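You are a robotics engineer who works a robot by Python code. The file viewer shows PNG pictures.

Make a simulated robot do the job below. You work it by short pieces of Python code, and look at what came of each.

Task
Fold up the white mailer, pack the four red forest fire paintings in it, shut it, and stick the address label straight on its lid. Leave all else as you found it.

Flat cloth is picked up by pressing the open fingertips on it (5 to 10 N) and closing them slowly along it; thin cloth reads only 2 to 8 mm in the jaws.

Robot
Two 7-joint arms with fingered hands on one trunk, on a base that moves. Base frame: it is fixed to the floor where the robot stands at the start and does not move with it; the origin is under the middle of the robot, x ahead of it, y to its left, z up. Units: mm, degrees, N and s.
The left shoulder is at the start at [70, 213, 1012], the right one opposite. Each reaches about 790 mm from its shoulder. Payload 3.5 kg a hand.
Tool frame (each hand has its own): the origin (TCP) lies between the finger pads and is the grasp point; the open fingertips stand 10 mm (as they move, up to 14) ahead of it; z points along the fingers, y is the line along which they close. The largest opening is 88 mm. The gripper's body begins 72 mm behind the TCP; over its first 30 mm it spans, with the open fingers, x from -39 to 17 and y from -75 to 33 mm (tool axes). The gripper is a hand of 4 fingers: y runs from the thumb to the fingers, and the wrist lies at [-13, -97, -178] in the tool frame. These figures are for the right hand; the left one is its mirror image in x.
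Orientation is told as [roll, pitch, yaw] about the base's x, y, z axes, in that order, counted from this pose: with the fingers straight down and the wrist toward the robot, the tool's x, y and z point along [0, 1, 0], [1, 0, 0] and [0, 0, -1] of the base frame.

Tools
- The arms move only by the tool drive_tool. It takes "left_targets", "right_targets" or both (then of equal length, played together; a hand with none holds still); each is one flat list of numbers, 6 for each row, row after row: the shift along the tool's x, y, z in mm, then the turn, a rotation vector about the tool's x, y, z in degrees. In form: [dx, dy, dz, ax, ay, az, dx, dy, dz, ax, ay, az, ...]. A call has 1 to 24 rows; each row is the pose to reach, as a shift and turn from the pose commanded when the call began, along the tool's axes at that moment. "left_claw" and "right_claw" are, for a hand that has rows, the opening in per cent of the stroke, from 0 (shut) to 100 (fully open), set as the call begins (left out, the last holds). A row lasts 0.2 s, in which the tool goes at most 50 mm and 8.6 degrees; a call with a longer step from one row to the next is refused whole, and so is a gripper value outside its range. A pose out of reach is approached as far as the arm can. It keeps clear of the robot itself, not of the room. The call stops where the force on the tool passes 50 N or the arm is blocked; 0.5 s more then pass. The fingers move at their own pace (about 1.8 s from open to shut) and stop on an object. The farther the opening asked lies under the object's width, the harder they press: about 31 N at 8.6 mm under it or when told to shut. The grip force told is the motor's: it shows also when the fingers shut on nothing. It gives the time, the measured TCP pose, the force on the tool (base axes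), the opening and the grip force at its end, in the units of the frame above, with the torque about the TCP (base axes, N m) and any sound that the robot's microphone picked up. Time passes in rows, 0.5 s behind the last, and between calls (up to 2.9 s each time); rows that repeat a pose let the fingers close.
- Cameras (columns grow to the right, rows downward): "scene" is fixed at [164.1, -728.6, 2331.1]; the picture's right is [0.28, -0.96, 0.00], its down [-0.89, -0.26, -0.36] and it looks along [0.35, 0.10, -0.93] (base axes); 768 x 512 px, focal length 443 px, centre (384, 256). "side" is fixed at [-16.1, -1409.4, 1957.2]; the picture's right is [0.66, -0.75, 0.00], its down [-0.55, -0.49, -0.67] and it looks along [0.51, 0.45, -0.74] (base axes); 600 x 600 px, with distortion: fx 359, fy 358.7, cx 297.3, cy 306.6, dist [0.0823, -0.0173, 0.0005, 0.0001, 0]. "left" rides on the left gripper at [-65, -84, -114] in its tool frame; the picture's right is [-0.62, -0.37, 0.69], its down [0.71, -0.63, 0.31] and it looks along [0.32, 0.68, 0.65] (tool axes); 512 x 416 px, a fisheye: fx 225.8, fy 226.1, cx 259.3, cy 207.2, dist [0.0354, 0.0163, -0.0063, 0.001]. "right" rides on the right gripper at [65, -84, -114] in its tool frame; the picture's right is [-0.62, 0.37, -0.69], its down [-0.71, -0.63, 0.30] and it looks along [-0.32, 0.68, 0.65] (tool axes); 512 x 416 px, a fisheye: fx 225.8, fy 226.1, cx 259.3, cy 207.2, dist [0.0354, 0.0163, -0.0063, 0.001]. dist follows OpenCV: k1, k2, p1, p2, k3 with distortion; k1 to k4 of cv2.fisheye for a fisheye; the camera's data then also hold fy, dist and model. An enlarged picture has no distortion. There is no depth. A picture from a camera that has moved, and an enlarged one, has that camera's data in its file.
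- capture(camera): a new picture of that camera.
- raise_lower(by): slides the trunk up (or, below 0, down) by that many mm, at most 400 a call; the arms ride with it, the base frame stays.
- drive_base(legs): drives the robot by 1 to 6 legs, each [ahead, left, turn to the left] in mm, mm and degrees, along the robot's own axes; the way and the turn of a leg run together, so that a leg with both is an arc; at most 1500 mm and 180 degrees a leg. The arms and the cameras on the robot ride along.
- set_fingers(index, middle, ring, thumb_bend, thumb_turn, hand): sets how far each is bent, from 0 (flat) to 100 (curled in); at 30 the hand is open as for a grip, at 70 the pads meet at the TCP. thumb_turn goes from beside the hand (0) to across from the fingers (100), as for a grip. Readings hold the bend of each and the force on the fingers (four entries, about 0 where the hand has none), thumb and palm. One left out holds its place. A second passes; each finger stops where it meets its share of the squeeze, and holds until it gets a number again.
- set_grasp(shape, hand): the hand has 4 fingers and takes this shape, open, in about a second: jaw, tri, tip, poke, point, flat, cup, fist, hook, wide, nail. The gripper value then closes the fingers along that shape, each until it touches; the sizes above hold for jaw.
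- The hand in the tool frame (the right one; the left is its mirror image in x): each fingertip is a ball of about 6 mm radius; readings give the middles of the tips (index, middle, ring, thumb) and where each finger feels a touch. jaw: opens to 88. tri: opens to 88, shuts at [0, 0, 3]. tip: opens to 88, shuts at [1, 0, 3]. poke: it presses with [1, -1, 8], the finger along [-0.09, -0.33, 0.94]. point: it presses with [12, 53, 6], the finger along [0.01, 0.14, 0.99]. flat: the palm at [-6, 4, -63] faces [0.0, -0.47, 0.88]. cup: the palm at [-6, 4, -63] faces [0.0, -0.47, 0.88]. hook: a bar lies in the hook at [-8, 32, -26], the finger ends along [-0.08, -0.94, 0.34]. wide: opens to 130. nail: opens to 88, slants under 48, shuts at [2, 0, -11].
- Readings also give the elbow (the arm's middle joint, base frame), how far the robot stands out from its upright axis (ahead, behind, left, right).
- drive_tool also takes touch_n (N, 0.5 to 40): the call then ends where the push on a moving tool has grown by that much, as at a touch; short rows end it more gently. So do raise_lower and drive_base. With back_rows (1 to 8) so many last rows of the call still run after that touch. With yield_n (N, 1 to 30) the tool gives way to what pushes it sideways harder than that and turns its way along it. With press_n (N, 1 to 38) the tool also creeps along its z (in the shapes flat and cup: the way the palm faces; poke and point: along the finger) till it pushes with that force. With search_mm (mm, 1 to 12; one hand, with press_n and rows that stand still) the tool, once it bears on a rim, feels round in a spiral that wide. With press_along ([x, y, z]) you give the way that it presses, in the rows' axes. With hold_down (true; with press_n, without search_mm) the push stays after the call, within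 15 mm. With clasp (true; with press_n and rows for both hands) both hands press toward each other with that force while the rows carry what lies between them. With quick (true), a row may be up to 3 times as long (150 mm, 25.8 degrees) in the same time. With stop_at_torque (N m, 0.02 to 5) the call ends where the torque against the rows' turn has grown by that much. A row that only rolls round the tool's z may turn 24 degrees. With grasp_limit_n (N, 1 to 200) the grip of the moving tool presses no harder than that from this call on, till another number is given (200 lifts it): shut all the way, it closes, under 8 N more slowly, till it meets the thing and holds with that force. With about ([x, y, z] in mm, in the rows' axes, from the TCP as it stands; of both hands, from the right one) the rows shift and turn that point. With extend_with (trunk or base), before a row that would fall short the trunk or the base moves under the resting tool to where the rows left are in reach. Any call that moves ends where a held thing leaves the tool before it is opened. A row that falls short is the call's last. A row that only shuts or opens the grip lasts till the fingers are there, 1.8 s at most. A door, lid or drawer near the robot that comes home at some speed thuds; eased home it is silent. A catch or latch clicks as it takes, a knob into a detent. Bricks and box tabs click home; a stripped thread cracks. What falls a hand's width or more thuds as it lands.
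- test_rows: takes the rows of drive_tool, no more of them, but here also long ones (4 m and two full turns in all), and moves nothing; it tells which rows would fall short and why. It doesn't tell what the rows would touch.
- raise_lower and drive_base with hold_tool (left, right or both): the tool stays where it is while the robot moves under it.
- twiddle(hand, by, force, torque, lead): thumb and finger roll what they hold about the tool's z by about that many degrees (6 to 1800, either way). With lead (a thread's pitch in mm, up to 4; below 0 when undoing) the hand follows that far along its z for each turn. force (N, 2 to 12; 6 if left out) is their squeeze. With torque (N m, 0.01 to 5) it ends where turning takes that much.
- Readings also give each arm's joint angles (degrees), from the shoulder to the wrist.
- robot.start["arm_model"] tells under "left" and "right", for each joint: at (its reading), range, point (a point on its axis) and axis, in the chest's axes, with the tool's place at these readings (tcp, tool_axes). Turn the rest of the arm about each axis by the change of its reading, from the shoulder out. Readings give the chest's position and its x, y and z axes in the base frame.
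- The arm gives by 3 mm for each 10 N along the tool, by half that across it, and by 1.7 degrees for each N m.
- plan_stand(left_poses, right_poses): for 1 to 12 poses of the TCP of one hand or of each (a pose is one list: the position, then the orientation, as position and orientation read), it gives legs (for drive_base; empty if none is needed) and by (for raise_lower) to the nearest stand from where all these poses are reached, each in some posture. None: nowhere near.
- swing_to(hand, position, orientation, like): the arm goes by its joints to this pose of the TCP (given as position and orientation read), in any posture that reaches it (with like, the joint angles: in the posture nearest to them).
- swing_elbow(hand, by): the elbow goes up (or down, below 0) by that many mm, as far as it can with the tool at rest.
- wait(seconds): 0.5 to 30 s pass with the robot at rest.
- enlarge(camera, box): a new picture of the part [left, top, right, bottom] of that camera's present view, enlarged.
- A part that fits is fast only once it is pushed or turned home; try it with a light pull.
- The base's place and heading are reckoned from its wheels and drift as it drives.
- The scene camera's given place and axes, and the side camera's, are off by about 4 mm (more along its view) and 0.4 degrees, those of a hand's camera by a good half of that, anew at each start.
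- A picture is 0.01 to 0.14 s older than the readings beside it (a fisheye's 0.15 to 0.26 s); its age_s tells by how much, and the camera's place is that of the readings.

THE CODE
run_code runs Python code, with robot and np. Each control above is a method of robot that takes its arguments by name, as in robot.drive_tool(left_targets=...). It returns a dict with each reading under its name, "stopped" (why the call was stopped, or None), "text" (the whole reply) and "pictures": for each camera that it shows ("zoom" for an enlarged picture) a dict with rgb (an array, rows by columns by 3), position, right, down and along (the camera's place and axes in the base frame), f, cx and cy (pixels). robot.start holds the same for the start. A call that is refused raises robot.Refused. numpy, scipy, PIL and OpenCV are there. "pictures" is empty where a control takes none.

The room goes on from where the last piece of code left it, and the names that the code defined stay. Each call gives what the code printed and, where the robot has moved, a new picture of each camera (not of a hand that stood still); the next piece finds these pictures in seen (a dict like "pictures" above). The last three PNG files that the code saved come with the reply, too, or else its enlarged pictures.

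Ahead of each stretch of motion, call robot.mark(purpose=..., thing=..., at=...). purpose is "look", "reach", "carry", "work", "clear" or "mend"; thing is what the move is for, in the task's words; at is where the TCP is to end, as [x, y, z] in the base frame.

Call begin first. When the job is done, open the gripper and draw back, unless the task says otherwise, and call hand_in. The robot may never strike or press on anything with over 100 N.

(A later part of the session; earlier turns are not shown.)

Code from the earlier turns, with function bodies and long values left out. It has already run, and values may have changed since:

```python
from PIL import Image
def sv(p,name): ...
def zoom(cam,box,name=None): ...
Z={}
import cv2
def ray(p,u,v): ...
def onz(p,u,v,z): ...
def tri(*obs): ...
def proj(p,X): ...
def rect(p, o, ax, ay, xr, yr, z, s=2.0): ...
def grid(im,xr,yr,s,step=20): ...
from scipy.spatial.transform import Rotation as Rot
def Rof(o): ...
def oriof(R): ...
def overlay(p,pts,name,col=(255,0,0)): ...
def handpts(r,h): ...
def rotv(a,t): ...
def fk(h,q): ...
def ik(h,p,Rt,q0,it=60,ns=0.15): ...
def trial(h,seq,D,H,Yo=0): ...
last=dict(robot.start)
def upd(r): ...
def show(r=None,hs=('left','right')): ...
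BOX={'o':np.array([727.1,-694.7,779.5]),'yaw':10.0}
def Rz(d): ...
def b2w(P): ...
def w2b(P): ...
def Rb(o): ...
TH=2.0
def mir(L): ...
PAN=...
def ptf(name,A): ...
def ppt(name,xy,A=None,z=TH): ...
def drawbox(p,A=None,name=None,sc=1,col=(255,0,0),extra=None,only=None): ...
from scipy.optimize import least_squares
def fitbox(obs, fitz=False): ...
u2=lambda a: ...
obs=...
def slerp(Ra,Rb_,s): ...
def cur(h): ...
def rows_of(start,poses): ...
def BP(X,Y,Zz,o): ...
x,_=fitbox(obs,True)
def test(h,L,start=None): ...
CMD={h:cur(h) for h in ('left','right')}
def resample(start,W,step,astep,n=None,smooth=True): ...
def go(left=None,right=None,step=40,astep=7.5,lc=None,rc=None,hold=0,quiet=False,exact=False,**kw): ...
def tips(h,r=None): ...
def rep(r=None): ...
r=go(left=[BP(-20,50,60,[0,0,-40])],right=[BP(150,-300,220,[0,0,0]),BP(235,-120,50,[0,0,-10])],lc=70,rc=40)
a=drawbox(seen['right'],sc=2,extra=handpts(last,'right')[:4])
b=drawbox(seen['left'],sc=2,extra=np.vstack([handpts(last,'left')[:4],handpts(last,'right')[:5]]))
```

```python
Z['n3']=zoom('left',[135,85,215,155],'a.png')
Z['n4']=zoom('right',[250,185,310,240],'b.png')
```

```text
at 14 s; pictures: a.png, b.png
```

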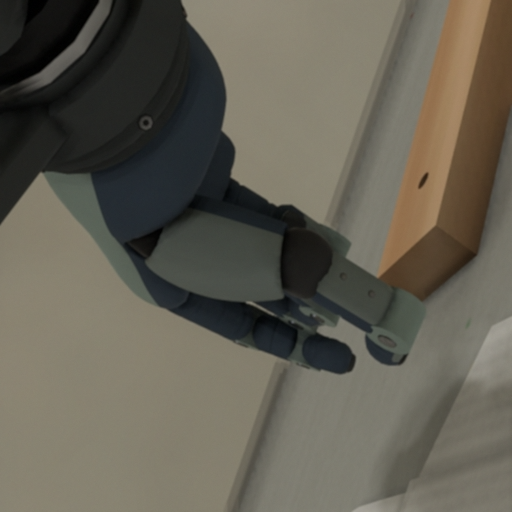

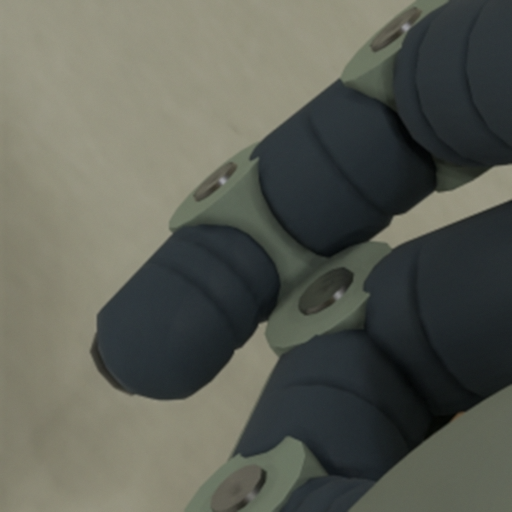

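```python
obsR=[(Z['r2'],u2(u),u2(v),P) for u,v,P in [(432,411,(269.5,-99,2)),(305,718,(139,-99,2)),(419,769,(133,-144,2)),(450,812,(119,-170,2)),(97,128,(269.5,99,2))]]
obsL=[(Z['l2'],u2(u-1024),u2(v),P) for u,v,P in [(1708,213,(-35.7,-103.3,1)),(1602,241,(35.7,-103.3,1)),(1628,652,(-35.7,103.3,1)),(1754,43,(-62,-255,2)),(1882,753,(-137.5,106.5,2)),(1771,190,(-69.5,-106.5,2)),(1698,692,(-69.5,106.5,2))]]
for o in (obsR,obsL,obsR+obsL):
    x,f=fitbox(o,True);print(x,np.abs(f).max(),f.T)
BOX['o']=np.array([x[0],x[1],x[3]]);BOX['yaw']=x[2]
CMD={h:cur(h) for h in CMD}
robot.mark(purpose='work',thing='white mailer',at=b2w([-20,45,11]).tolist())
r=go(left=[BP(-20,45,24,[0,0,-40])])
CMD['left']=cur('left')
r=go(left=[BP(-20,45,2,[0,0,-40])],step=4,touch_n=4)
print(tips('left'))
```

```text
[ 730.2 -728.6   10.   794. ] 4.189240679213555 [[ 2.5  1.1 -4.2  1.6 -1.5]
 [ 3.   0.2 -1.2 -1.3 -1.8]]
[ 731.  -723.3    9.4  797.6] 2.1176040875291164 [[ 0.5 -0.3 -0.7 -0.   1.   0.1 -0.7]
 [ 0.4  0.8  0.2 -2.1 -0.2  1.5 -0.8]]
[ 731.1 -724.1    9.2  796.4] 5.865684057133279 [[ 3.7 -0.8 -5.3  0.7  1.2  1.4  0.6  0.1  0.8  1.1  0.8 -0. ]
 [ 1.6 -0.4 -0.4  0.2 -5.9  0.4  0.6 -0.9 -1.9 -1.6  1.7 -2. ]]
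t 14.3 stopped: None ["left joints allow a turn about the tool's z of: [150.0, -50.0]"]
  left [-20.   44.9  23.7] [  0.1   0.  -39.8] F [ 0.1 -0.3 -0.7] w 62.9 ff [0.0, 0.0, 0.0, 0.0, 0.1, 0.1] q [123   0  20 120  -4  28 -35] dcmd [-0.  -0.1 -0.3]
  right [ 229.7 -117.7   40.2] [-0.1 -0.1 -9.6] F [ 0.8  0.2 -0.1] w 35.1 ff [0.0, 0.0, 0.0, 0.1, 0.0, 0.0] q [108 -15  -5  63   6 -10  23] dcmd [ 0.1 -1.3 -1.2]
t 15.7 stopped: stopped in row 5 (left hand): the force on the tool changed by as much as was asked; the commanded pose now lies on the row's line, as far along as the tool got ["left joints allow a turn about the tool's z of: [150.0, -60.0]", "stopped in row 5 (left hand): the force on the tool changed by as much as was asked; the commanded pose now lies on the row's line, as far along as the tool got"]
  left [-19.2  45.3  16.1] [  0.2   0.  -39.8] F [ 0.1 -0.6  0.7] w 63.3 ff [0.1, 1.0, 0.0, 0.0, 0.0, 0.0] q [121   0  19 119  -4  28 -36] dcmd [0. 0. 0.]
  right [ 229.4 -116.5   39.7] [ 0.1  0.  -9.5] F [-0.  -0.3 -0.2] w 35.1 ff [0.0, 0.0, 0.0, 0.1, 0.0, 0.1] q [108 -15  -5  63   6 -10  23] dcmd [-0.2 -0.2 -1.7]
[[  6.1  18.   13.2]
 [ 14.8  28.6  13.1]
 [ 24.2  39.1  16.4]
 [-48.   69.6  13.1]]
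at 16 s; pictures: scene, left, side
```

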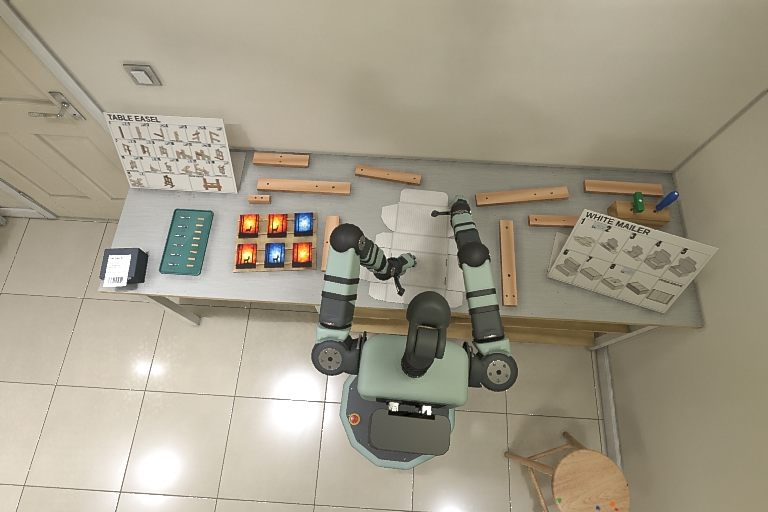

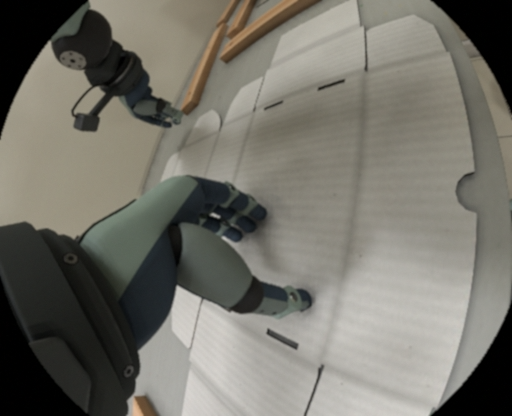

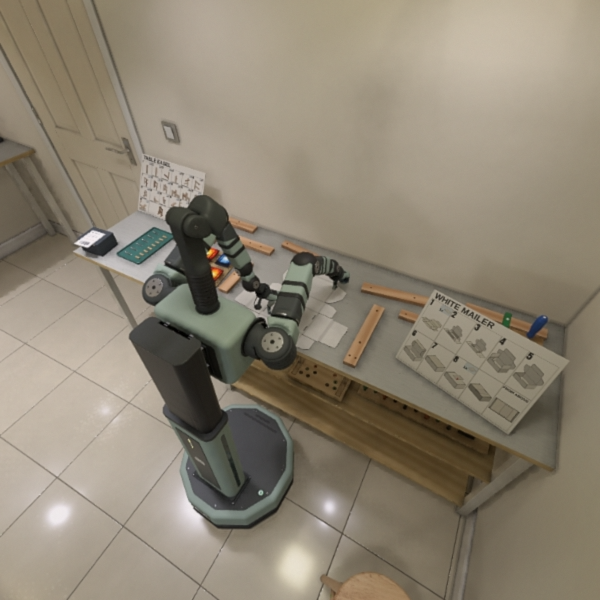

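```python
K=(2331.1-803)/(2331.1-781)
PAN={k:(v[0],None if v[1] is None else (v[1][0]*K,v[1][1]*K),v[2],[(x*K,y*K) for x,y in v[3]]) for k,v in PAN.items()}
def drawbox(p,A=None,name=None,sc=1,col=(255,0,0),extra=None,only=None):
    im=p['rgb'].astype(np.uint8)
    im=cv2.resize(im,None,fx=sc,fy=sc,interpolation=cv2.INTER_CUBIC) if sc!=1 else im.copy()
    def poly(P,c):
        P=np.vstack([P,P[:1]]);Q=np.vstack([np.linspace(P[i],P[i+1],6) for i in range(len(P)-1)])
        W=b2w(Q)
        if ((W-p['position'])@np.array(p['along'])).min()<(-20 if p.get('model')=='fisheye' else 5): return
        uv=(proj(p,W)+.5)*sc-.5;cv2.polylines(im,[np.round(np.clip(uv,-1e5,1e5)*16).astype(np.int32)],False,c,1,cv2.LINE_AA,4)
    for k in (only or PAN): poly(ppt(k,PAN[k][3],A),col)
    for sx in (1,-1):
        for sy in (1,-1): poly(np.array([[sx*21.7*K,sy*101*K,TH],[sx*49.7*K,sy*101*K,TH],[sx*49.7*K,sy*105.7*K,TH],[sx*21.7*K,sy*105.7*K,TH]]),col)
    if extra is not None:
        for u,v in (proj(p,extra)+.5)*sc-.5: cv2.circle(im,(int(round(u)),int(round(v))),2,(0,255,0),-1)
    if name: Image.fromarray(im).save(name)
    return im
ks=lambda O:[(p,u,v,(P[0]*K,P[1]*K,P[2])) for p,u,v,P in O]
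for o in (obsR,obsL,obsR+obsL,obs):
    x,f=fitbox(ks(o),True);print(x,np.abs(f).max())
x,f=fitbox(ks(obsR+obsL),True);BOX['o']=np.array([x[0],x[1],800.5]);BOX['yaw']=x[2]
Z['r3']=robot.capture(camera='right')['pictures']['right'];Z['l3']=seen['left']
drawbox(Z['r3'],sc=3,name='a.png');drawbox(Z['l3'],sc=3,name='b.png')
```

```text
[ 732.5 -728.7   10.   796.1] 4.1892411336372675
[ 729.  -722.8    9.4  799.8] 2.1214485761994126
[ 731.2 -724.2    9.3  798.4] 6.868385865590511
[ 725.8 -725.7    9.5  797. ] 1.1155470659460889
at 16 s; pictures: a.png, b.png
```

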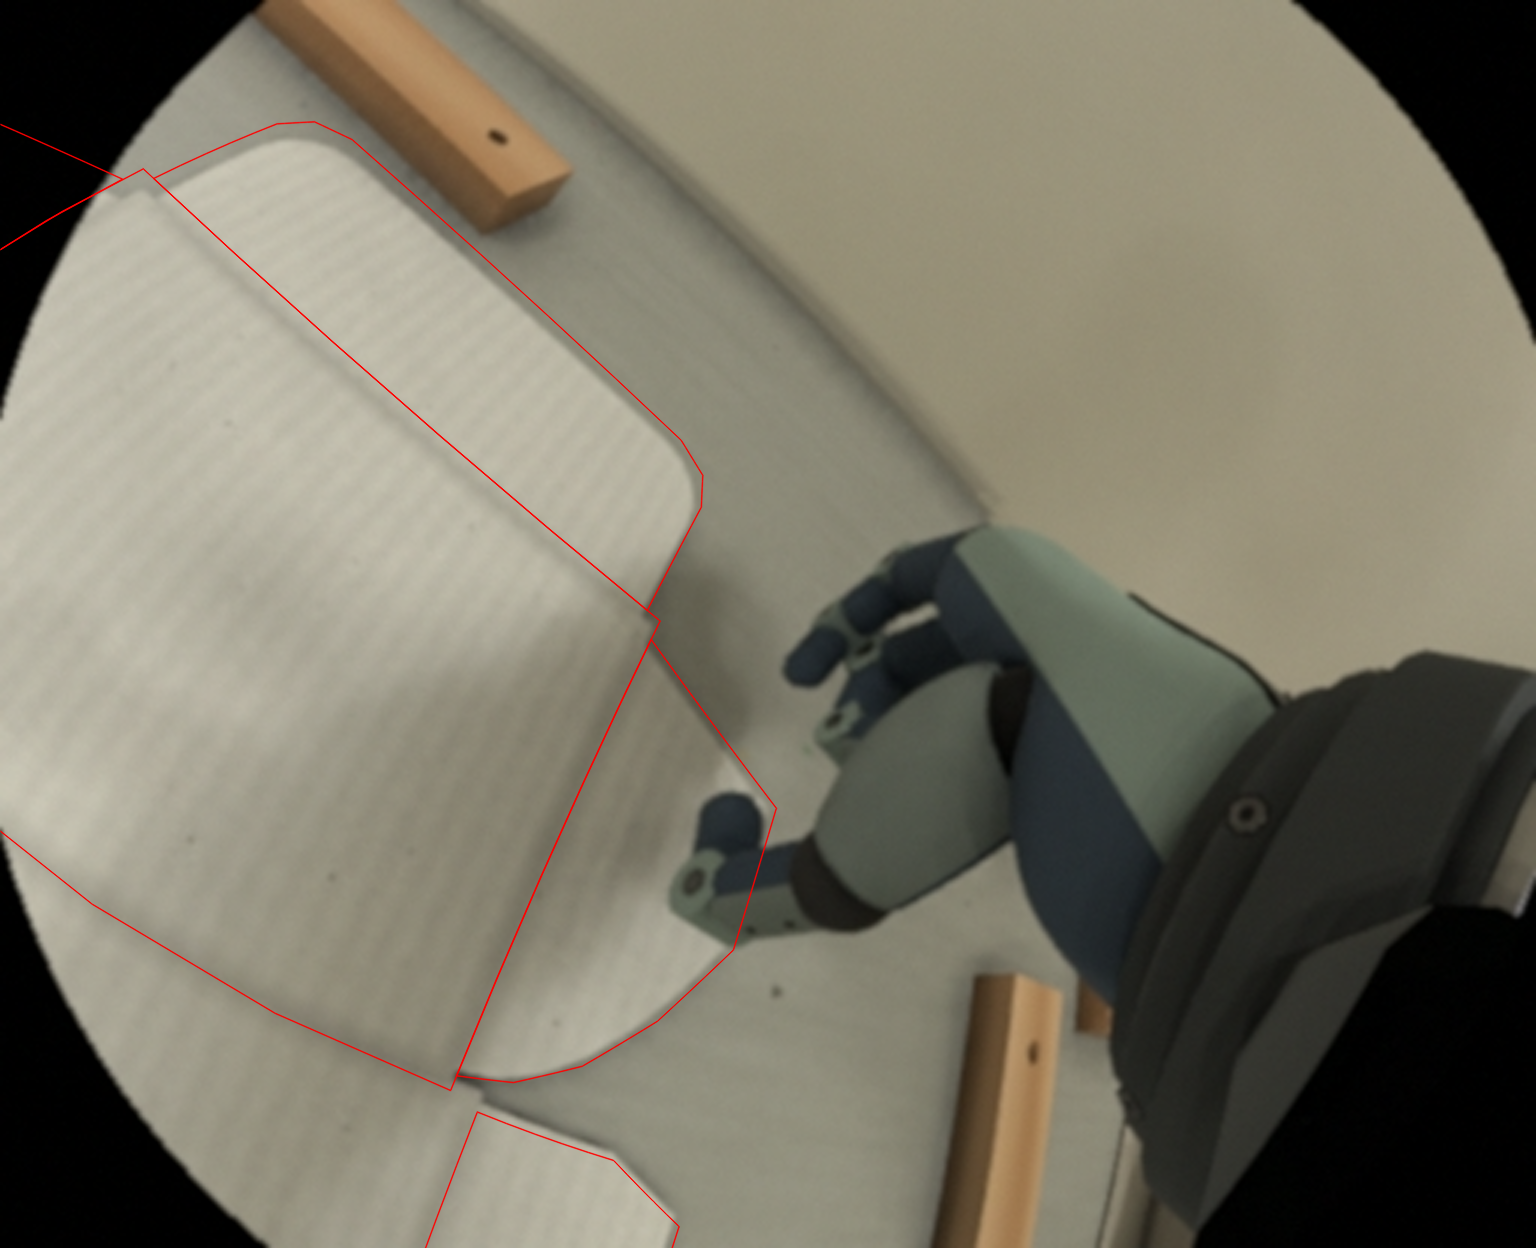

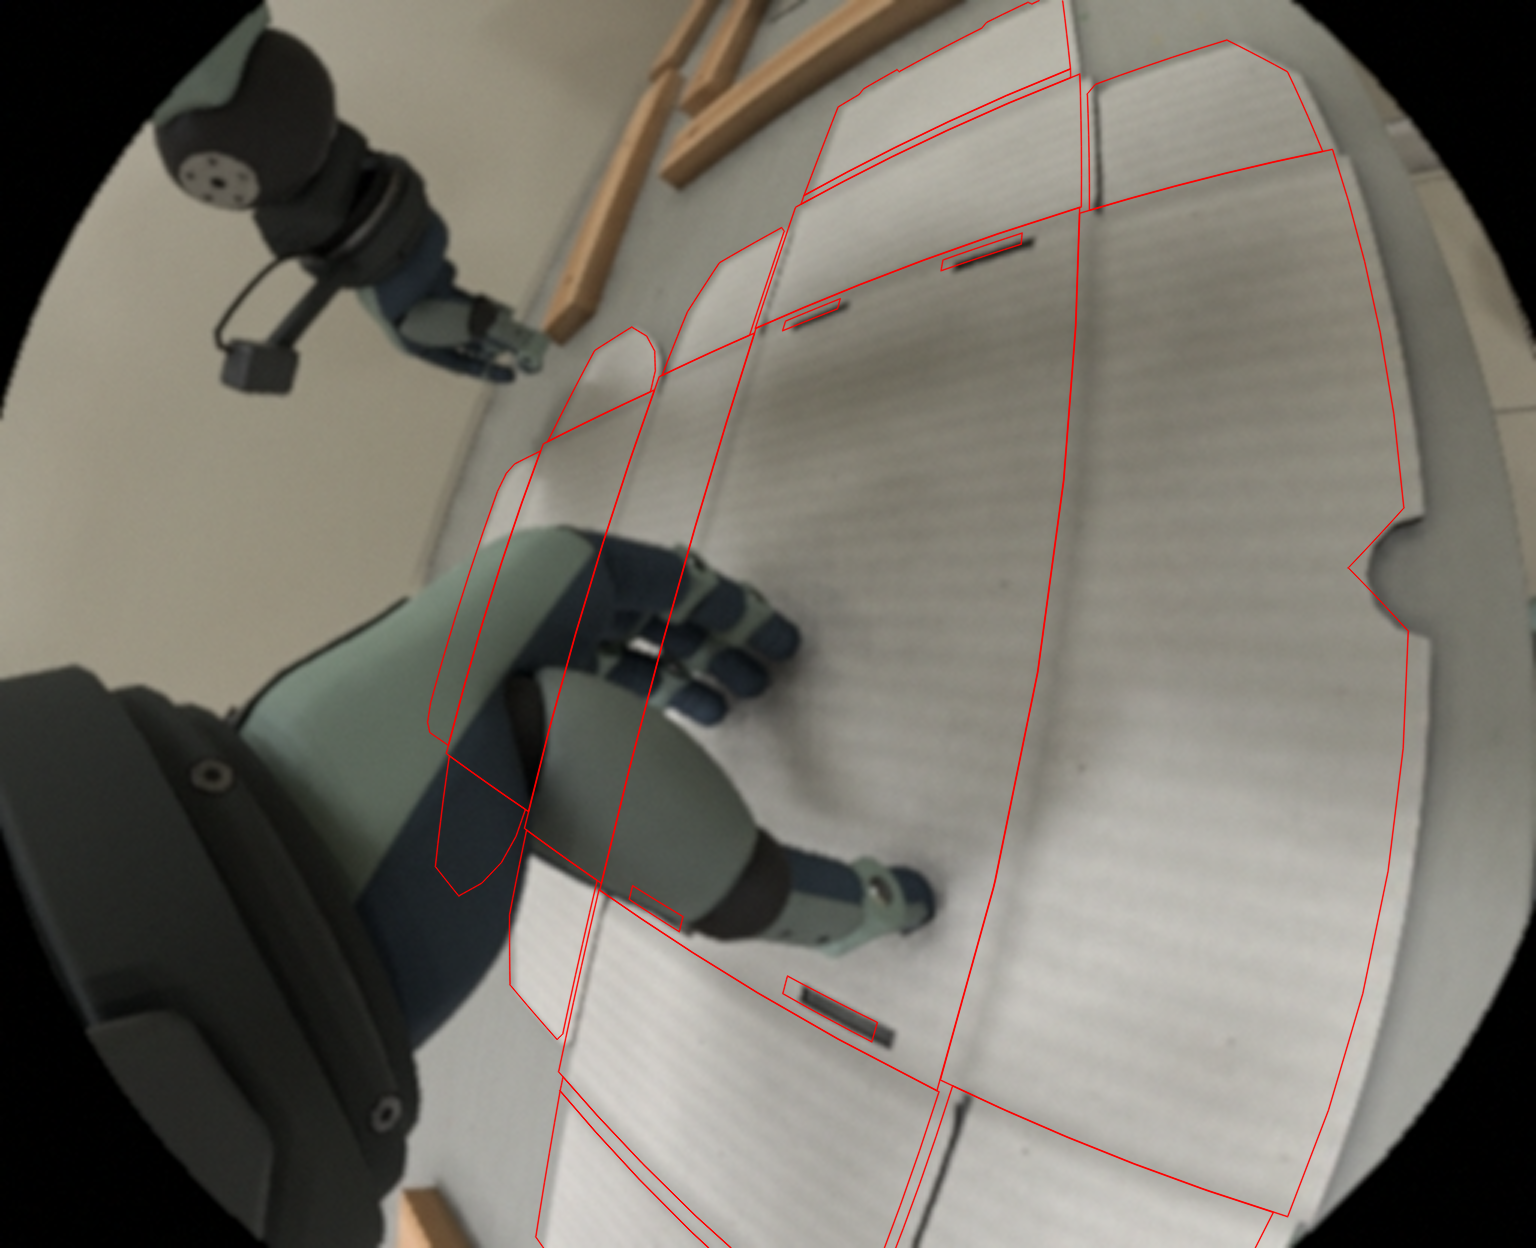

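```python
u3=lambda a:(a+.5)/3-.5
CAL={'left':np.zeros(6),'right':np.zeros(6)}
def cal(p,c):
    q=dict(p);M=np.array([p['right'],p['down'],p['along']],float).T
    M2=M@Rot.from_rotvec(np.radians(c[3:])).as_matrix()
    q['position']=np.array(p['position'])+M@c[:3];q['right'],q['down'],q['along']=M2.T;return q
oR=ks(obsR[1:]+[(Z['r3'],u3(u),u3(v),P) for u,v,P in [(143,188,(269.5,99,2)),(652,619,(269.5,-99,2)),(458,1077,(139,-99,2)),(610,1152,(133,-144,2)),(679,1222,(119,-170,2))]])
oL=ks(obsL+[(Z['l3'],u3(u),u3(v),P) for u,v,P in [(993,254,(-35.7,-103.3,1)),(819,316,(35.7,-103.3,1)),(847,1017,(-35.7,103.3,1)),(1099,211,(-69.5,-106.5,2)),(966,1096,(-69.5,106.5,2)),(1424,518,(-137.5,-11,2)),(1430,638,(-137.5,11,2)),(1237,43,(-119,-170,2))]])
hr=handpts(last,'right');hl=handpts(last,'left')
tR=[(Z['r3'],u3(731),u3(822),hr[3]),(Z['r3'],u3(806),u3(665),hr[0])]
tL=[(Z['l3'],u3(912),u3(897),hl[3]),(Z['l3'],u3(779),u3(639),hl[0]),(Z['l3'],u3(746),u3(677),hl[1]),(Z['l3'],u3(706),u3(705),hl[2])]
def res(x):
    o=x[[0,1,3]];R=Rz(x[2]);out=[];k=x[16]
    for O,T,c in ((oR,tR,x[4:10]),(oL,tL,x[10:16])):
        out+=[proj(cal(p,c),R@(np.array(P)*[k,k,1])+o)[0]-[u,v] for p,u,v,P in O]
        out+=[(proj(cal(p,c),P)[0]-[u,v])*.7 for p,u,v,P in T]
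        out+=[c[:3]/2.5,c[3:]/.3]
    out+=[[(k-1)/0.004]]
    return np.concatenate(out)
s=least_squares(res,np.r_[BOX['o'][:2],BOX['yaw'],800,np.zeros(12),1],loss='soft_l1');x=s.x
with np.printoptions(precision=3): print(x[:4],x[4:10],x[10:16],x[16]);
print(s.fun)
CAL['right']=x[4:10];CAL['left']=x[10:16];BOX['o']=x[[0,1,3]].copy();BOX['yaw']=x[2]
print(tips('left'))
```

```text
[ 731.83  -723.689    9.209  799.778] [ 1.955 -0.887 -3.506  0.086 -0.039  0.628] [-3.551 -0.704  3.475  0.071  0.386  0.041] 1.000905584418976
[-0.5  0.5 -5.2 -0.2  0.9  0.1 -0.7 -0.8  0.5 -0.2  1.1  1.9 -0.5 -0.1  1.2 -0.1 -0.2 -1.6  0.4  0.1 -0.2  0.1  0.8 -0.4 -1.4  0.3 -0.1  2.1  1.6 -0.2  0.2
  0.1  0.7  0.5  0.8 -2.5  3.5 -0.4  1.4  1.   1.2 -0.5 -0.3  0.4 -0.4  0.3 -1.7  0.3 -0.9  0.6 -1.4 -0.4 -0.3 -0.8 -0.6  0.6  0.3 -0.5 -1.6  0.4 -0.1 -0.3
  0.3 -0.5  0.1  0.3 -1.4 -0.3  1.4  0.2  1.3  0.1  0.2]
[[  5.3  17.8   9.9]
 [ 14.   28.4   9.8]
 [ 23.4  38.9  13.1]
 [-48.8  69.4   9.7]]
at 16 s; pictures: none, as the robot has not moved
```

```python
def zp(cam,Pw,half,name=None):
    p=robot.capture(camera=cam)['pictures'][cam];u,v=proj(p,Pw)[0]
    H,W=p['rgb'].shape[:2]
    z=zoom(cam,[int(max(0,u-half)),int(max(0,v-half)),int(min(W,u+half)),int(min(H,v+half))],name)
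    return cal(z,CAL[cam]) if cam in CAL else z
Z['t1']=zp('left',hr[3],20,'a.png')
Z['t2']=zp('right',hr[3]-[10,0,0],35,'b.png')
Z['t3']=zoom('side',[322,272,346,294],'c.png')
```

```text
at 16 s; pictures: a.png, b.png, c.png
```

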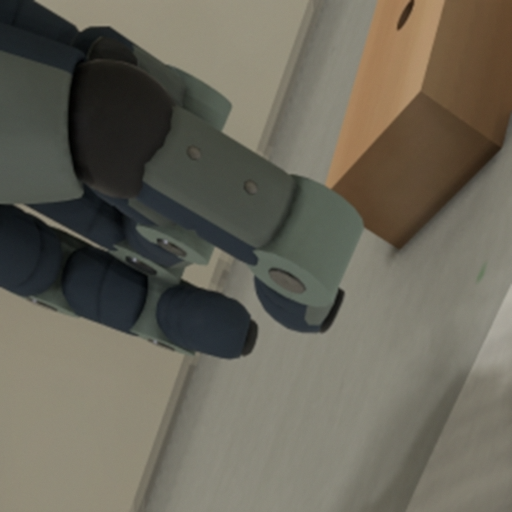

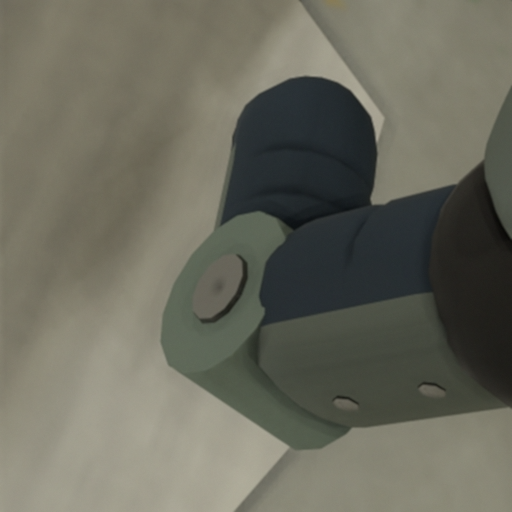

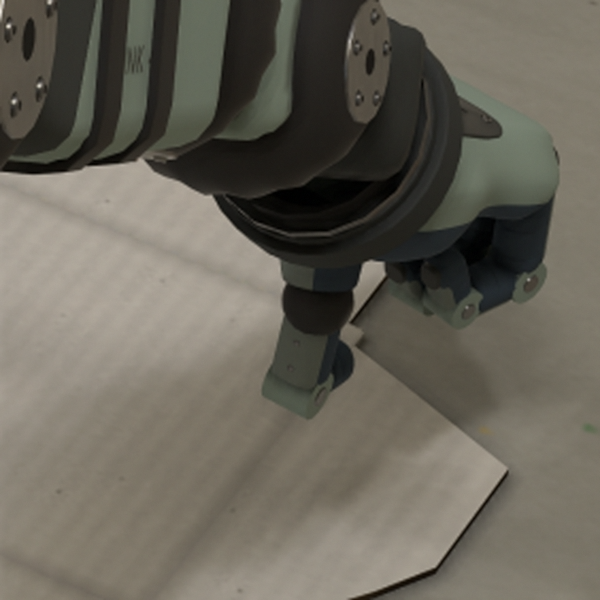

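```python
def totool(h,P):
    p,R=cur(h);return (np.array(P)-p)@R
def onplane(h,pic,u,v,x):
    p,R=cur(h);o,d=ray(pic,u,v);o=(o-p)@R;d=d@R;return o+d*(x-o[0])/d[0]
X,e=tri((Z['t1'],287,280),(Z['t2'],218,287));print('thumb IP disc',totool('right',X),e)
print('thumb IP',onplane('right',Z['t2'],218,287,7.5),'tip',onplane('right',Z['t2'],305,148,0))
n4=cal(Z['n4'],CAL['right']);n1=cal(Z['n1'],CAL['right'])
print('index DIP',onplane('right',n4,215,182,8),'PIP',onplane('right',n4,395,28,9),'tip',onplane('right',n4,165,335,0.7),'nail',onplane('right',n4,92,345,4),onplane('right',n4,128,392,-3))
print('thumb MP',onplane('right',n1,280,385,0))
for (u,v,x) in ((322,331,4),(343,290,-4),(246,356,4),(255,323,-3)): print(onplane('right',Z['t1'],u,v,x))
p,R=cur('right')
for nm,y,uv in (('thumb nail',-22,(333,312)),('index nail',22,(254,340)),('ip low',-42,(352,265)),('thumb ball',-24,(295,295)),('idx ball',23,(210,322))):
    o,d=ray(Z['t1'],*uv);o=(o-p)@R;d=d@R;print(nm,o+d*(y-o[1])/d[1],d)
```

```text
thumb IP disc [  4.  -40.6 -13.7] [0.8, 0.8]
thumb IP [  7.5 -43.8 -20.9] tip [  0.  -24.2 -11.5]
index DIP [  8.   31.4 -20.8] PIP [  9.   42.5 -37.5] tip [  0.7  22.6 -12.6] nail [ 4.  19.9 -7.9] [-3.  21.7 -5.3]
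thumb MP [  0.  -39.5 -46.7]
[  4.  -23.   -1.3]
[ -4.  -23.5  -0.8]
[ 4.  17.7 -1.5]
[-3.  20.  -1.8]
thumb nail [ -0.2 -22.   -0.5] [-0.3  0.9  0.2]
index nail [-0.6 22.  -0.4] [-0.3  0.9  0.2]
ip low [ -2.6 -42.   -5.6] [-0.3  0.9  0.2]
thumb ball [  1.3 -24.   -7.5] [-0.3  0.9  0.2]
idx ball [ 0.4 23.  -8.2] [-0.2  0.9  0.2]
at 16 s; pictures: none, as the robot has not moved
```

```python
def sync():
    for h in CMD: CMD[h]=cur(h)
def TP(h,tipxyz,o,fi=3,tl=None):
    # TCP pose that puts fingertip fi at the box point
    R=Rb(o);t=np.array(tl if tl is not None else last[h+'_fingertips'][fi]);return b2w(tipxyz)-R@t,R
def ORI(yaw,fwd=0,side=0):
    # yaw about the vertical; fwd leans the fingers forward (away from the wrist); side leans them toward tool +x
    R=Rz(yaw)@Rof([side,-fwd,0]);return oriof(R)
print(Rof(ORI(0,10,0))[:,2],Rof(ORI(0,0,10))[:,2])
robot.mark(purpose='work',thing='white mailer',at=cur('left')[0].tolist())
r=upd(robot.drive_tool(left_targets=[0.]*6*6,press_n=14,hold_down=True));sync();rep(r);print(tips('left'))
o1=ORI(38,5)
test('right',[TP('right',[226,-171,25],o1),TP('right',[226,-171,5],o1),TP('right',[226,-155,5],o1),TP('right',[200,-155,90],o1)])
```

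```text
[ 0.2  0.  -1. ] [ 0.   0.2 -1. ]
t 17.4 stopped: None ["left joints allow a turn about the tool's z of: [150.0, -60.0]"]
  left [-20.6  44.3  12. ] [  0.3  -0.7 -39.8] F [-1.4  1.6 13.3] w 58.9 ff [0.0, 11.3, 0.0, 0.0, 1.9, 0.0] q [121   0  19 119  -5  29 -36] dcmd [0. 0. 0.]
  right [ 227.2 -116.5   37.7] [-0.1 -0.1 -9.5] F [ 0.   0.9 -0.1] w 35.1 ff [0.0, 0.0, 0.1, 0.1, 0.1, 0.0] q [108 -15  -5  63   6 -11  23] dcmd [0. 0. 0.]
[[  4.7  16.9   9.6]
 [ 12.8  28.1  10.2]
 [ 22.8  38.   12.9]
 [-49.   68.2   9.1]]
right every row is in reach
at 17 s; pictures: scene, left, side
```

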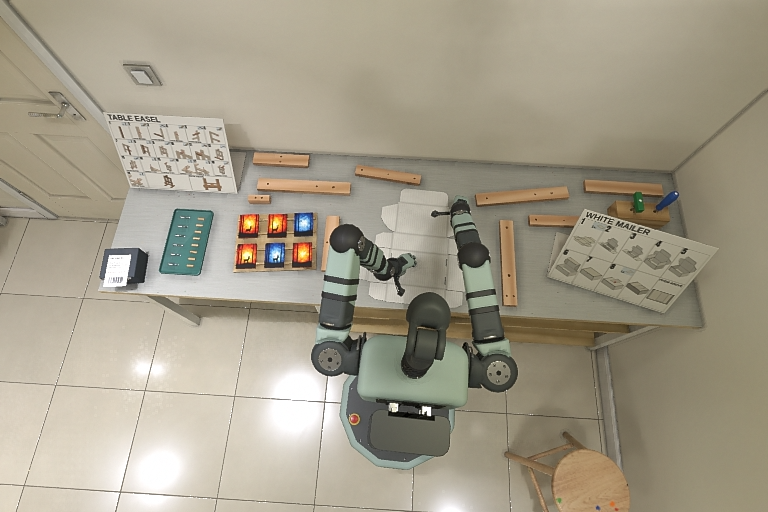

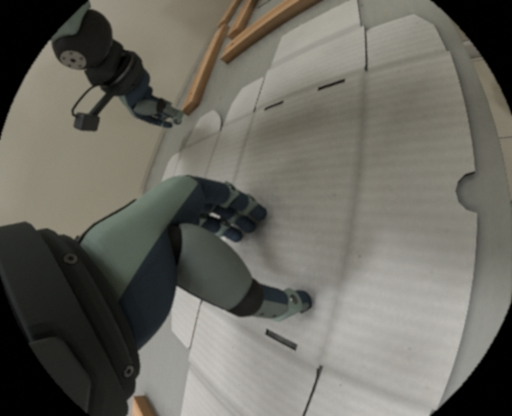

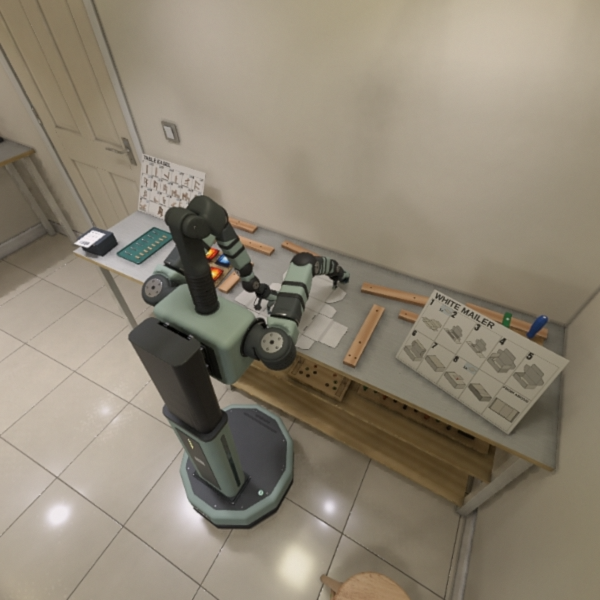

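```python
robot.mark(purpose='reach',thing='white mailer',at=TP('right',[224,-169,7],o1)[0].tolist())
r=go(right=[TP('right',[224,-169,16],o1)]);sync()
r=go(right=[TP('right',[224,-169,2],o1)],step=2,touch_n=2.5)
print(tips('right'))
Z['a']=zp('right',b2w([224,-165,5]),50);drawbox(Z['a'],name='a.png',extra=handpts(last,'right')[:4],sc=1.5)
Z['b']=zp('left',b2w([224,-165,5]),25,'b.png')
```

```text
t 20.0 stopped: None ["right joints allow a turn about the tool's z of: [90.0, 0.0]"]
  left [-20.3  43.7  12.8] [  0.2  -0.3 -39.7] F [ 0.8 -0.5 15.3] w 58.2 ff [3.2, 3.4, 0.0, 0.0, 8.3, 0.0] q [121   0  19 119  -5  28 -36] dcmd [ 0.3 -0.6  0.8]
  right [ 245.1 -156.6    5.8] [-0.1 -5.1 37.8] F [0.4 0.2 0.1] w 35.1 ff [0.0, 0.1, 0.0, 0.0, 0.0, 0.0] q [ 91   4 -12  35 -37 -14 -15] dcmd [ 1.4 -2.8 -0.7]
t 22.0 stopped: stopped in row 7 (right hand): the force on the tool changed by as much as was asked; the commanded pose now lies on the row's line, as far along as the tool got ["right joints allow a turn about the tool's z of: [90.0, 0.0]", "stopped in row 7 (right hand): the force on the tool changed by as much as was asked; the commanded pose now lies on the row's line, as far along as the tool got"]
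  left [-20.1  43.8  12.7] [  0.1  -0.4 -39.8] F [-0.1  1.  12.8] w 57.3 ff [4.1, 2.7, 0.0, 0.1, 6.0, 0.0] q [121   0  19 119  -5  28 -36] dcmd [ 0.2  0.1 -0.1]
  right [ 245.3 -152.8   -2.4] [-0.  -4.9 38.2] F [-0.6  0.3 -0.4] w 35.1 ff [0.0, 0.0, 0.1, 0.1, 0.0, 0.0] q [ 88   5 -11  32 -37 -15 -15] dcmd [0. 0. 0.]
[[ 262.3 -138.5   10. ]
 [ 245.4 -162.7   36. ]
 [ 251.2 -175.3   42.8]
 [ 224.5 -167.3    6.7]]
at 22 s; pictures: scene, right, side, a.png, b.png
```

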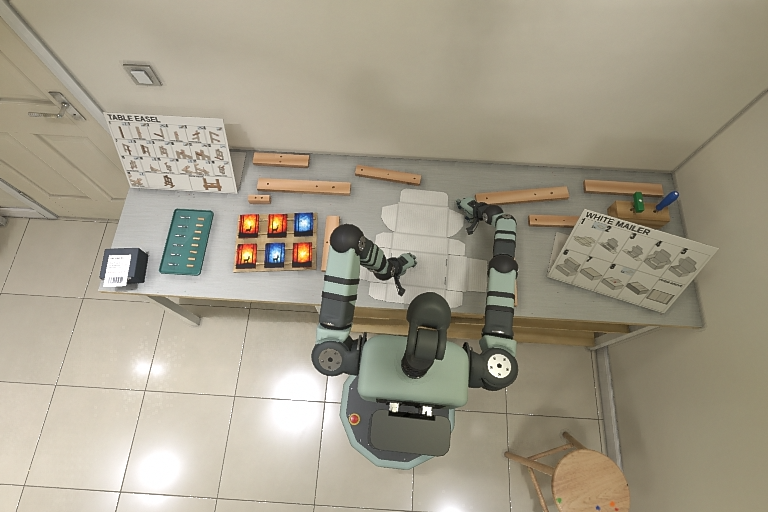

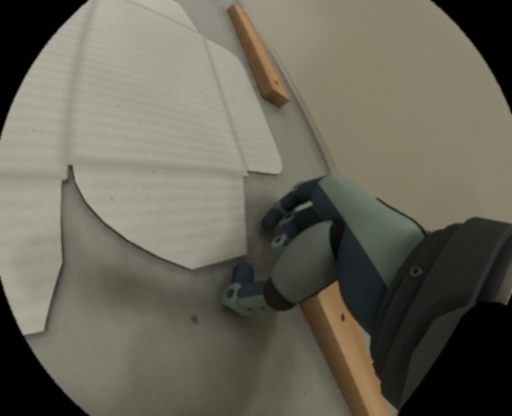

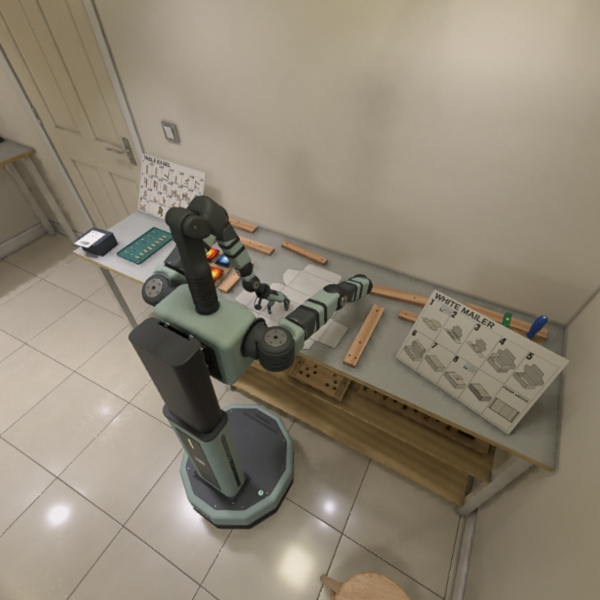

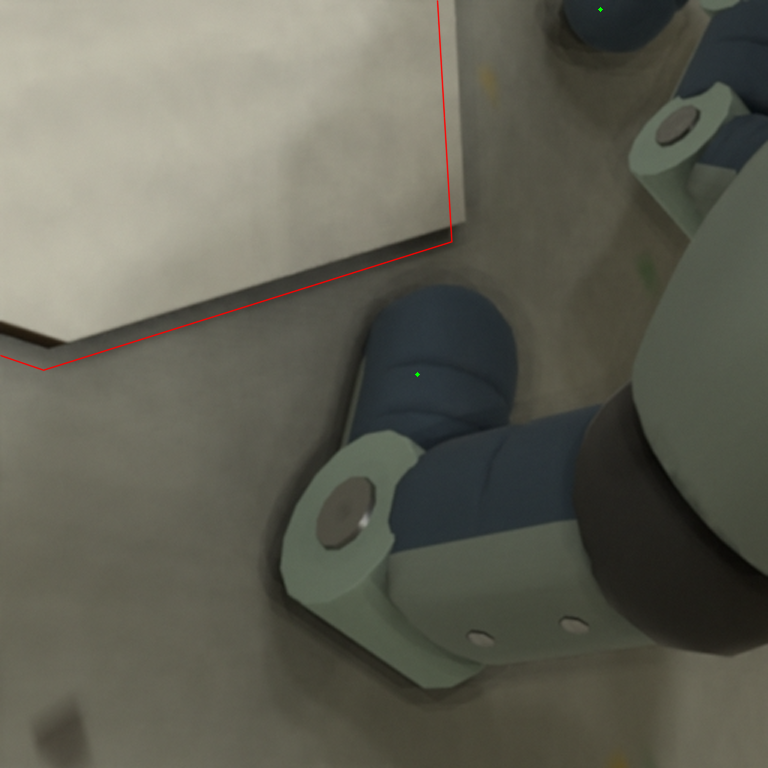

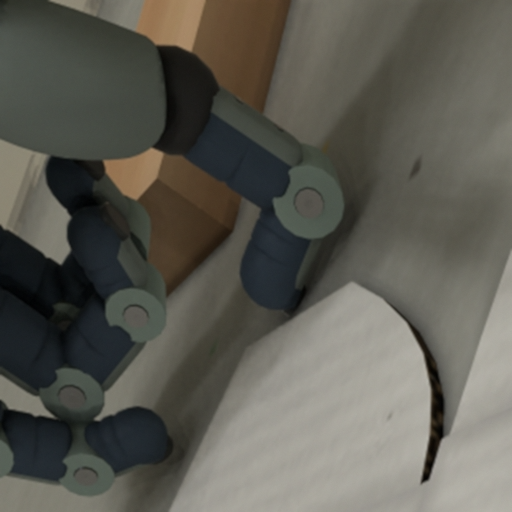

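```python
r=robot.capture(camera='right');print(r.keys())
def rest():
    # at-rest TCP poses from the hand cameras' given places
    for h in ('left','right'):
        p=robot.capture(camera=h)['pictures'][h]
        M=np.array([p['right'],p['down'],p['along']],float).T
        R=M@CM[h][1].T;U,_,Vt=np.linalg.svd(R);R=U@Vt;t=np.array(p['position'])-R@CM[h][0]
        last[h+'_position']=t.tolist();last[h+'_orientation']=oriof(R).tolist()
    sync()
CM={}
for h in ('left','right'):
    p=robot.start['pictures'][h];R=Rof(robot.start[h+'_orientation']);t=np.array(robot.start[h+'_position'])
    CM[h]=(R.T@(p['position']-t),R.T@np.array([p['right'],p['down'],p['along']],float).T);print(CM[h][0])
rest();print(tips('right'))
def shift(h,d,frm=None):
    p,R=frm or CMD[h];return p+Rz(BOX['yaw'])@np.array(d,float),R
def along(h,d): return (CMD[h][1].T@Rz(BOX['yaw'])@np.array(d,float)).tolist()
robot.mark(purpose='work',thing='white mailer',at=shift('right',[0,9,0])[0].tolist())
dy=-159.0-tips('right')[3][1]
r=go(right=[shift('right',[0,0,0])]*3+[shift('right',[0,dy*k/8,0]) for k in range(1,9)]+[shift('right',[0,dy,0])]*2,exact=True,press_n=2.5,press_along=along('right',[0,0,-1]))
rest();print(tips('right'))
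Z['a']=zp('right',b2w([224,-160,5]),50);drawbox(Z['a'],name='a.png',extra=handpts(last,'right')[:4],sc=1.5)
Z['b']=zp('left',b2w([224,-160,5]),20,'b.png')
```

```text
dict_keys(['stopped', 'text', 'taken', 'pictures'])
[ -63.6  -84.2 -112.5]
[  67.8  -83.3 -113.7]
[[ 262.8 -140.5   10.7]
 [ 245.9 -164.7   36.7]
 [ 251.8 -177.3   43.5]
 [ 225.  -169.2    7.4]]
t 25.1 stopped: None ["right joints allow a turn about the tool's z of: [90.0, 0.0]"]
  left [-20.3  44.   12.7] [  0.3  -0.4 -39.7] F [ 0.9  0.8 13.7] w 57.5 ff [3.7, 3.0, 0.0, 0.1, 6.3, 0.0] q [121   0  19 119  -5  28 -36] dcmd [-0.1  0.7 -1.1]
  right [ 244.6 -145.    -2.4] [-0.1 -4.9 38.2] F [ 0.8 -3.7  1.4] w 36.1 ff [0.0, 0.0, 0.1, 0.1, 5.1, 0.0] q [ 89   4 -11  33 -36 -14 -14] dcmd [0. 0. 0.]
[[ 263.  -131.4   10.6]
 [ 246.1 -155.6   36.6]
 [ 252.  -168.2   43.4]
 [ 224.9 -162.5    7.1]]
at 25 s; pictures: scene, right, side, a.png, b.png
```

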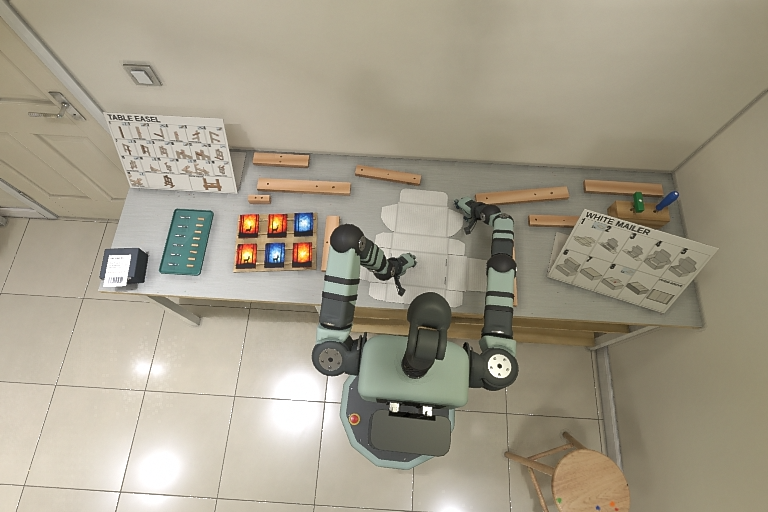

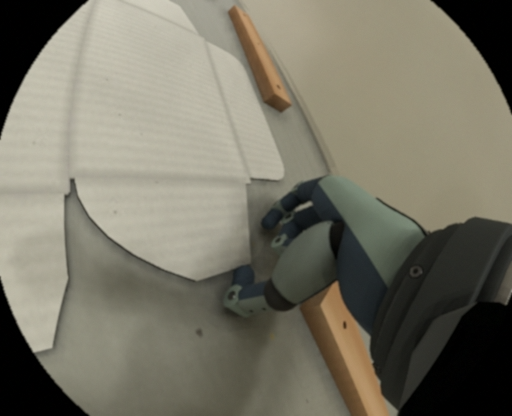

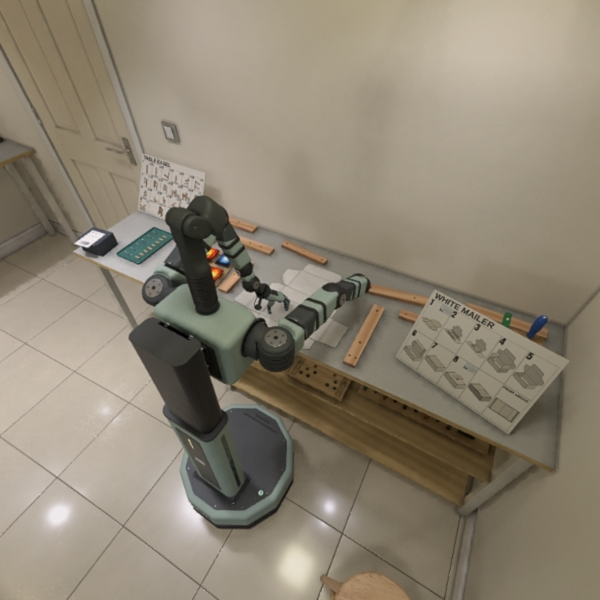

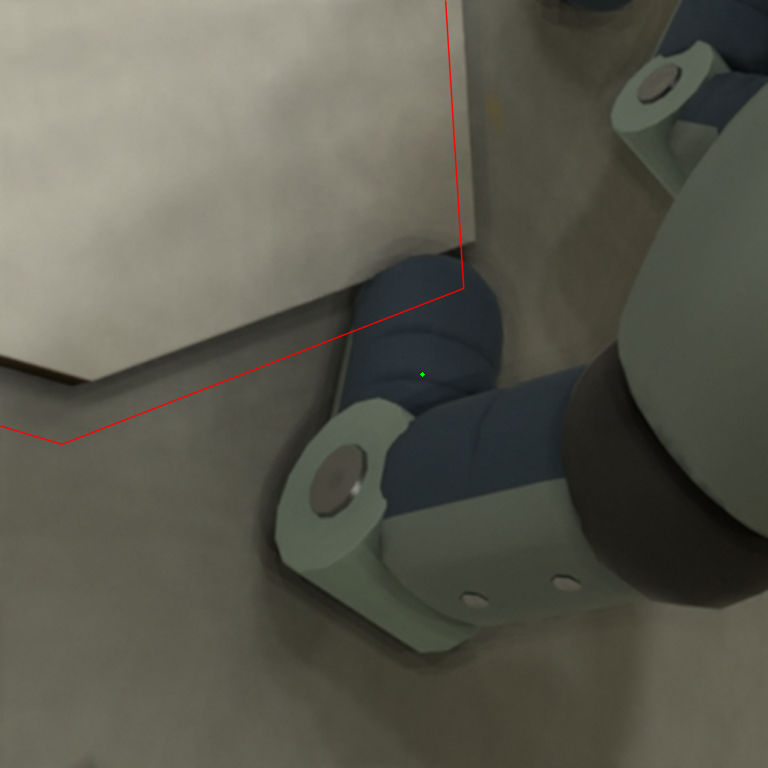

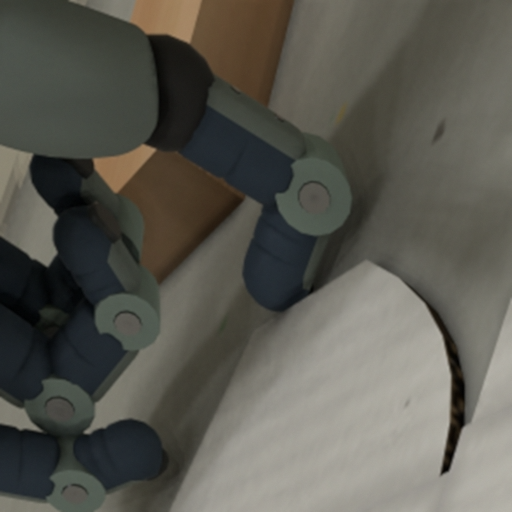

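```python
r=go(right=[shift('right',[0,0,z]) for z in (1,2,3.5,5,7,9,11,13,15,15,15)],exact=True,press_n=3,press_along=along('right',[0,1,0]))
rest();print(tips('right'))
Z['a']=zp('right',b2w([224,-160,20]),70);drawbox(Z['a'],name='a.png',extra=handpts(last,'right')[:4],sc=1.5)
Z['b']=zp('left',b2w([224,-150,15]),35,'b.png')
```

```text
t 27.4 stopped: None ["right joints allow a turn about the tool's z of: [90.0, -10.0]"]
  left [-19.7  44.1  12.7] [  0.3  -0.4 -39.7] F [-0.   1.8 13.3] w 57.5 ff [4.2, 2.7, 0.0, 0.0, 6.1, 0.0] q [121   0  19 119  -5  28 -36] dcmd [ 1.5  2.2 -0.7]
  right [ 244.4 -142.8   11.2] [ 0.  -5.1 38.3] F [ 0.3 -2.6  0.3] w 34.7 ff [0.0, 0.0, 0.0, 0.0, 2.3, 0.0] q [ 92   3 -12  37 -37 -13 -14] dcmd [0. 0. 0.]
[[ 262.6 -129.4   23.7]
 [ 245.7 -153.6   49.6]
 [ 251.6 -166.2   56.5]
 [ 225.4 -157.4   20.9]]
at 27 s; pictures: scene, right, side, a.png, b.png
```

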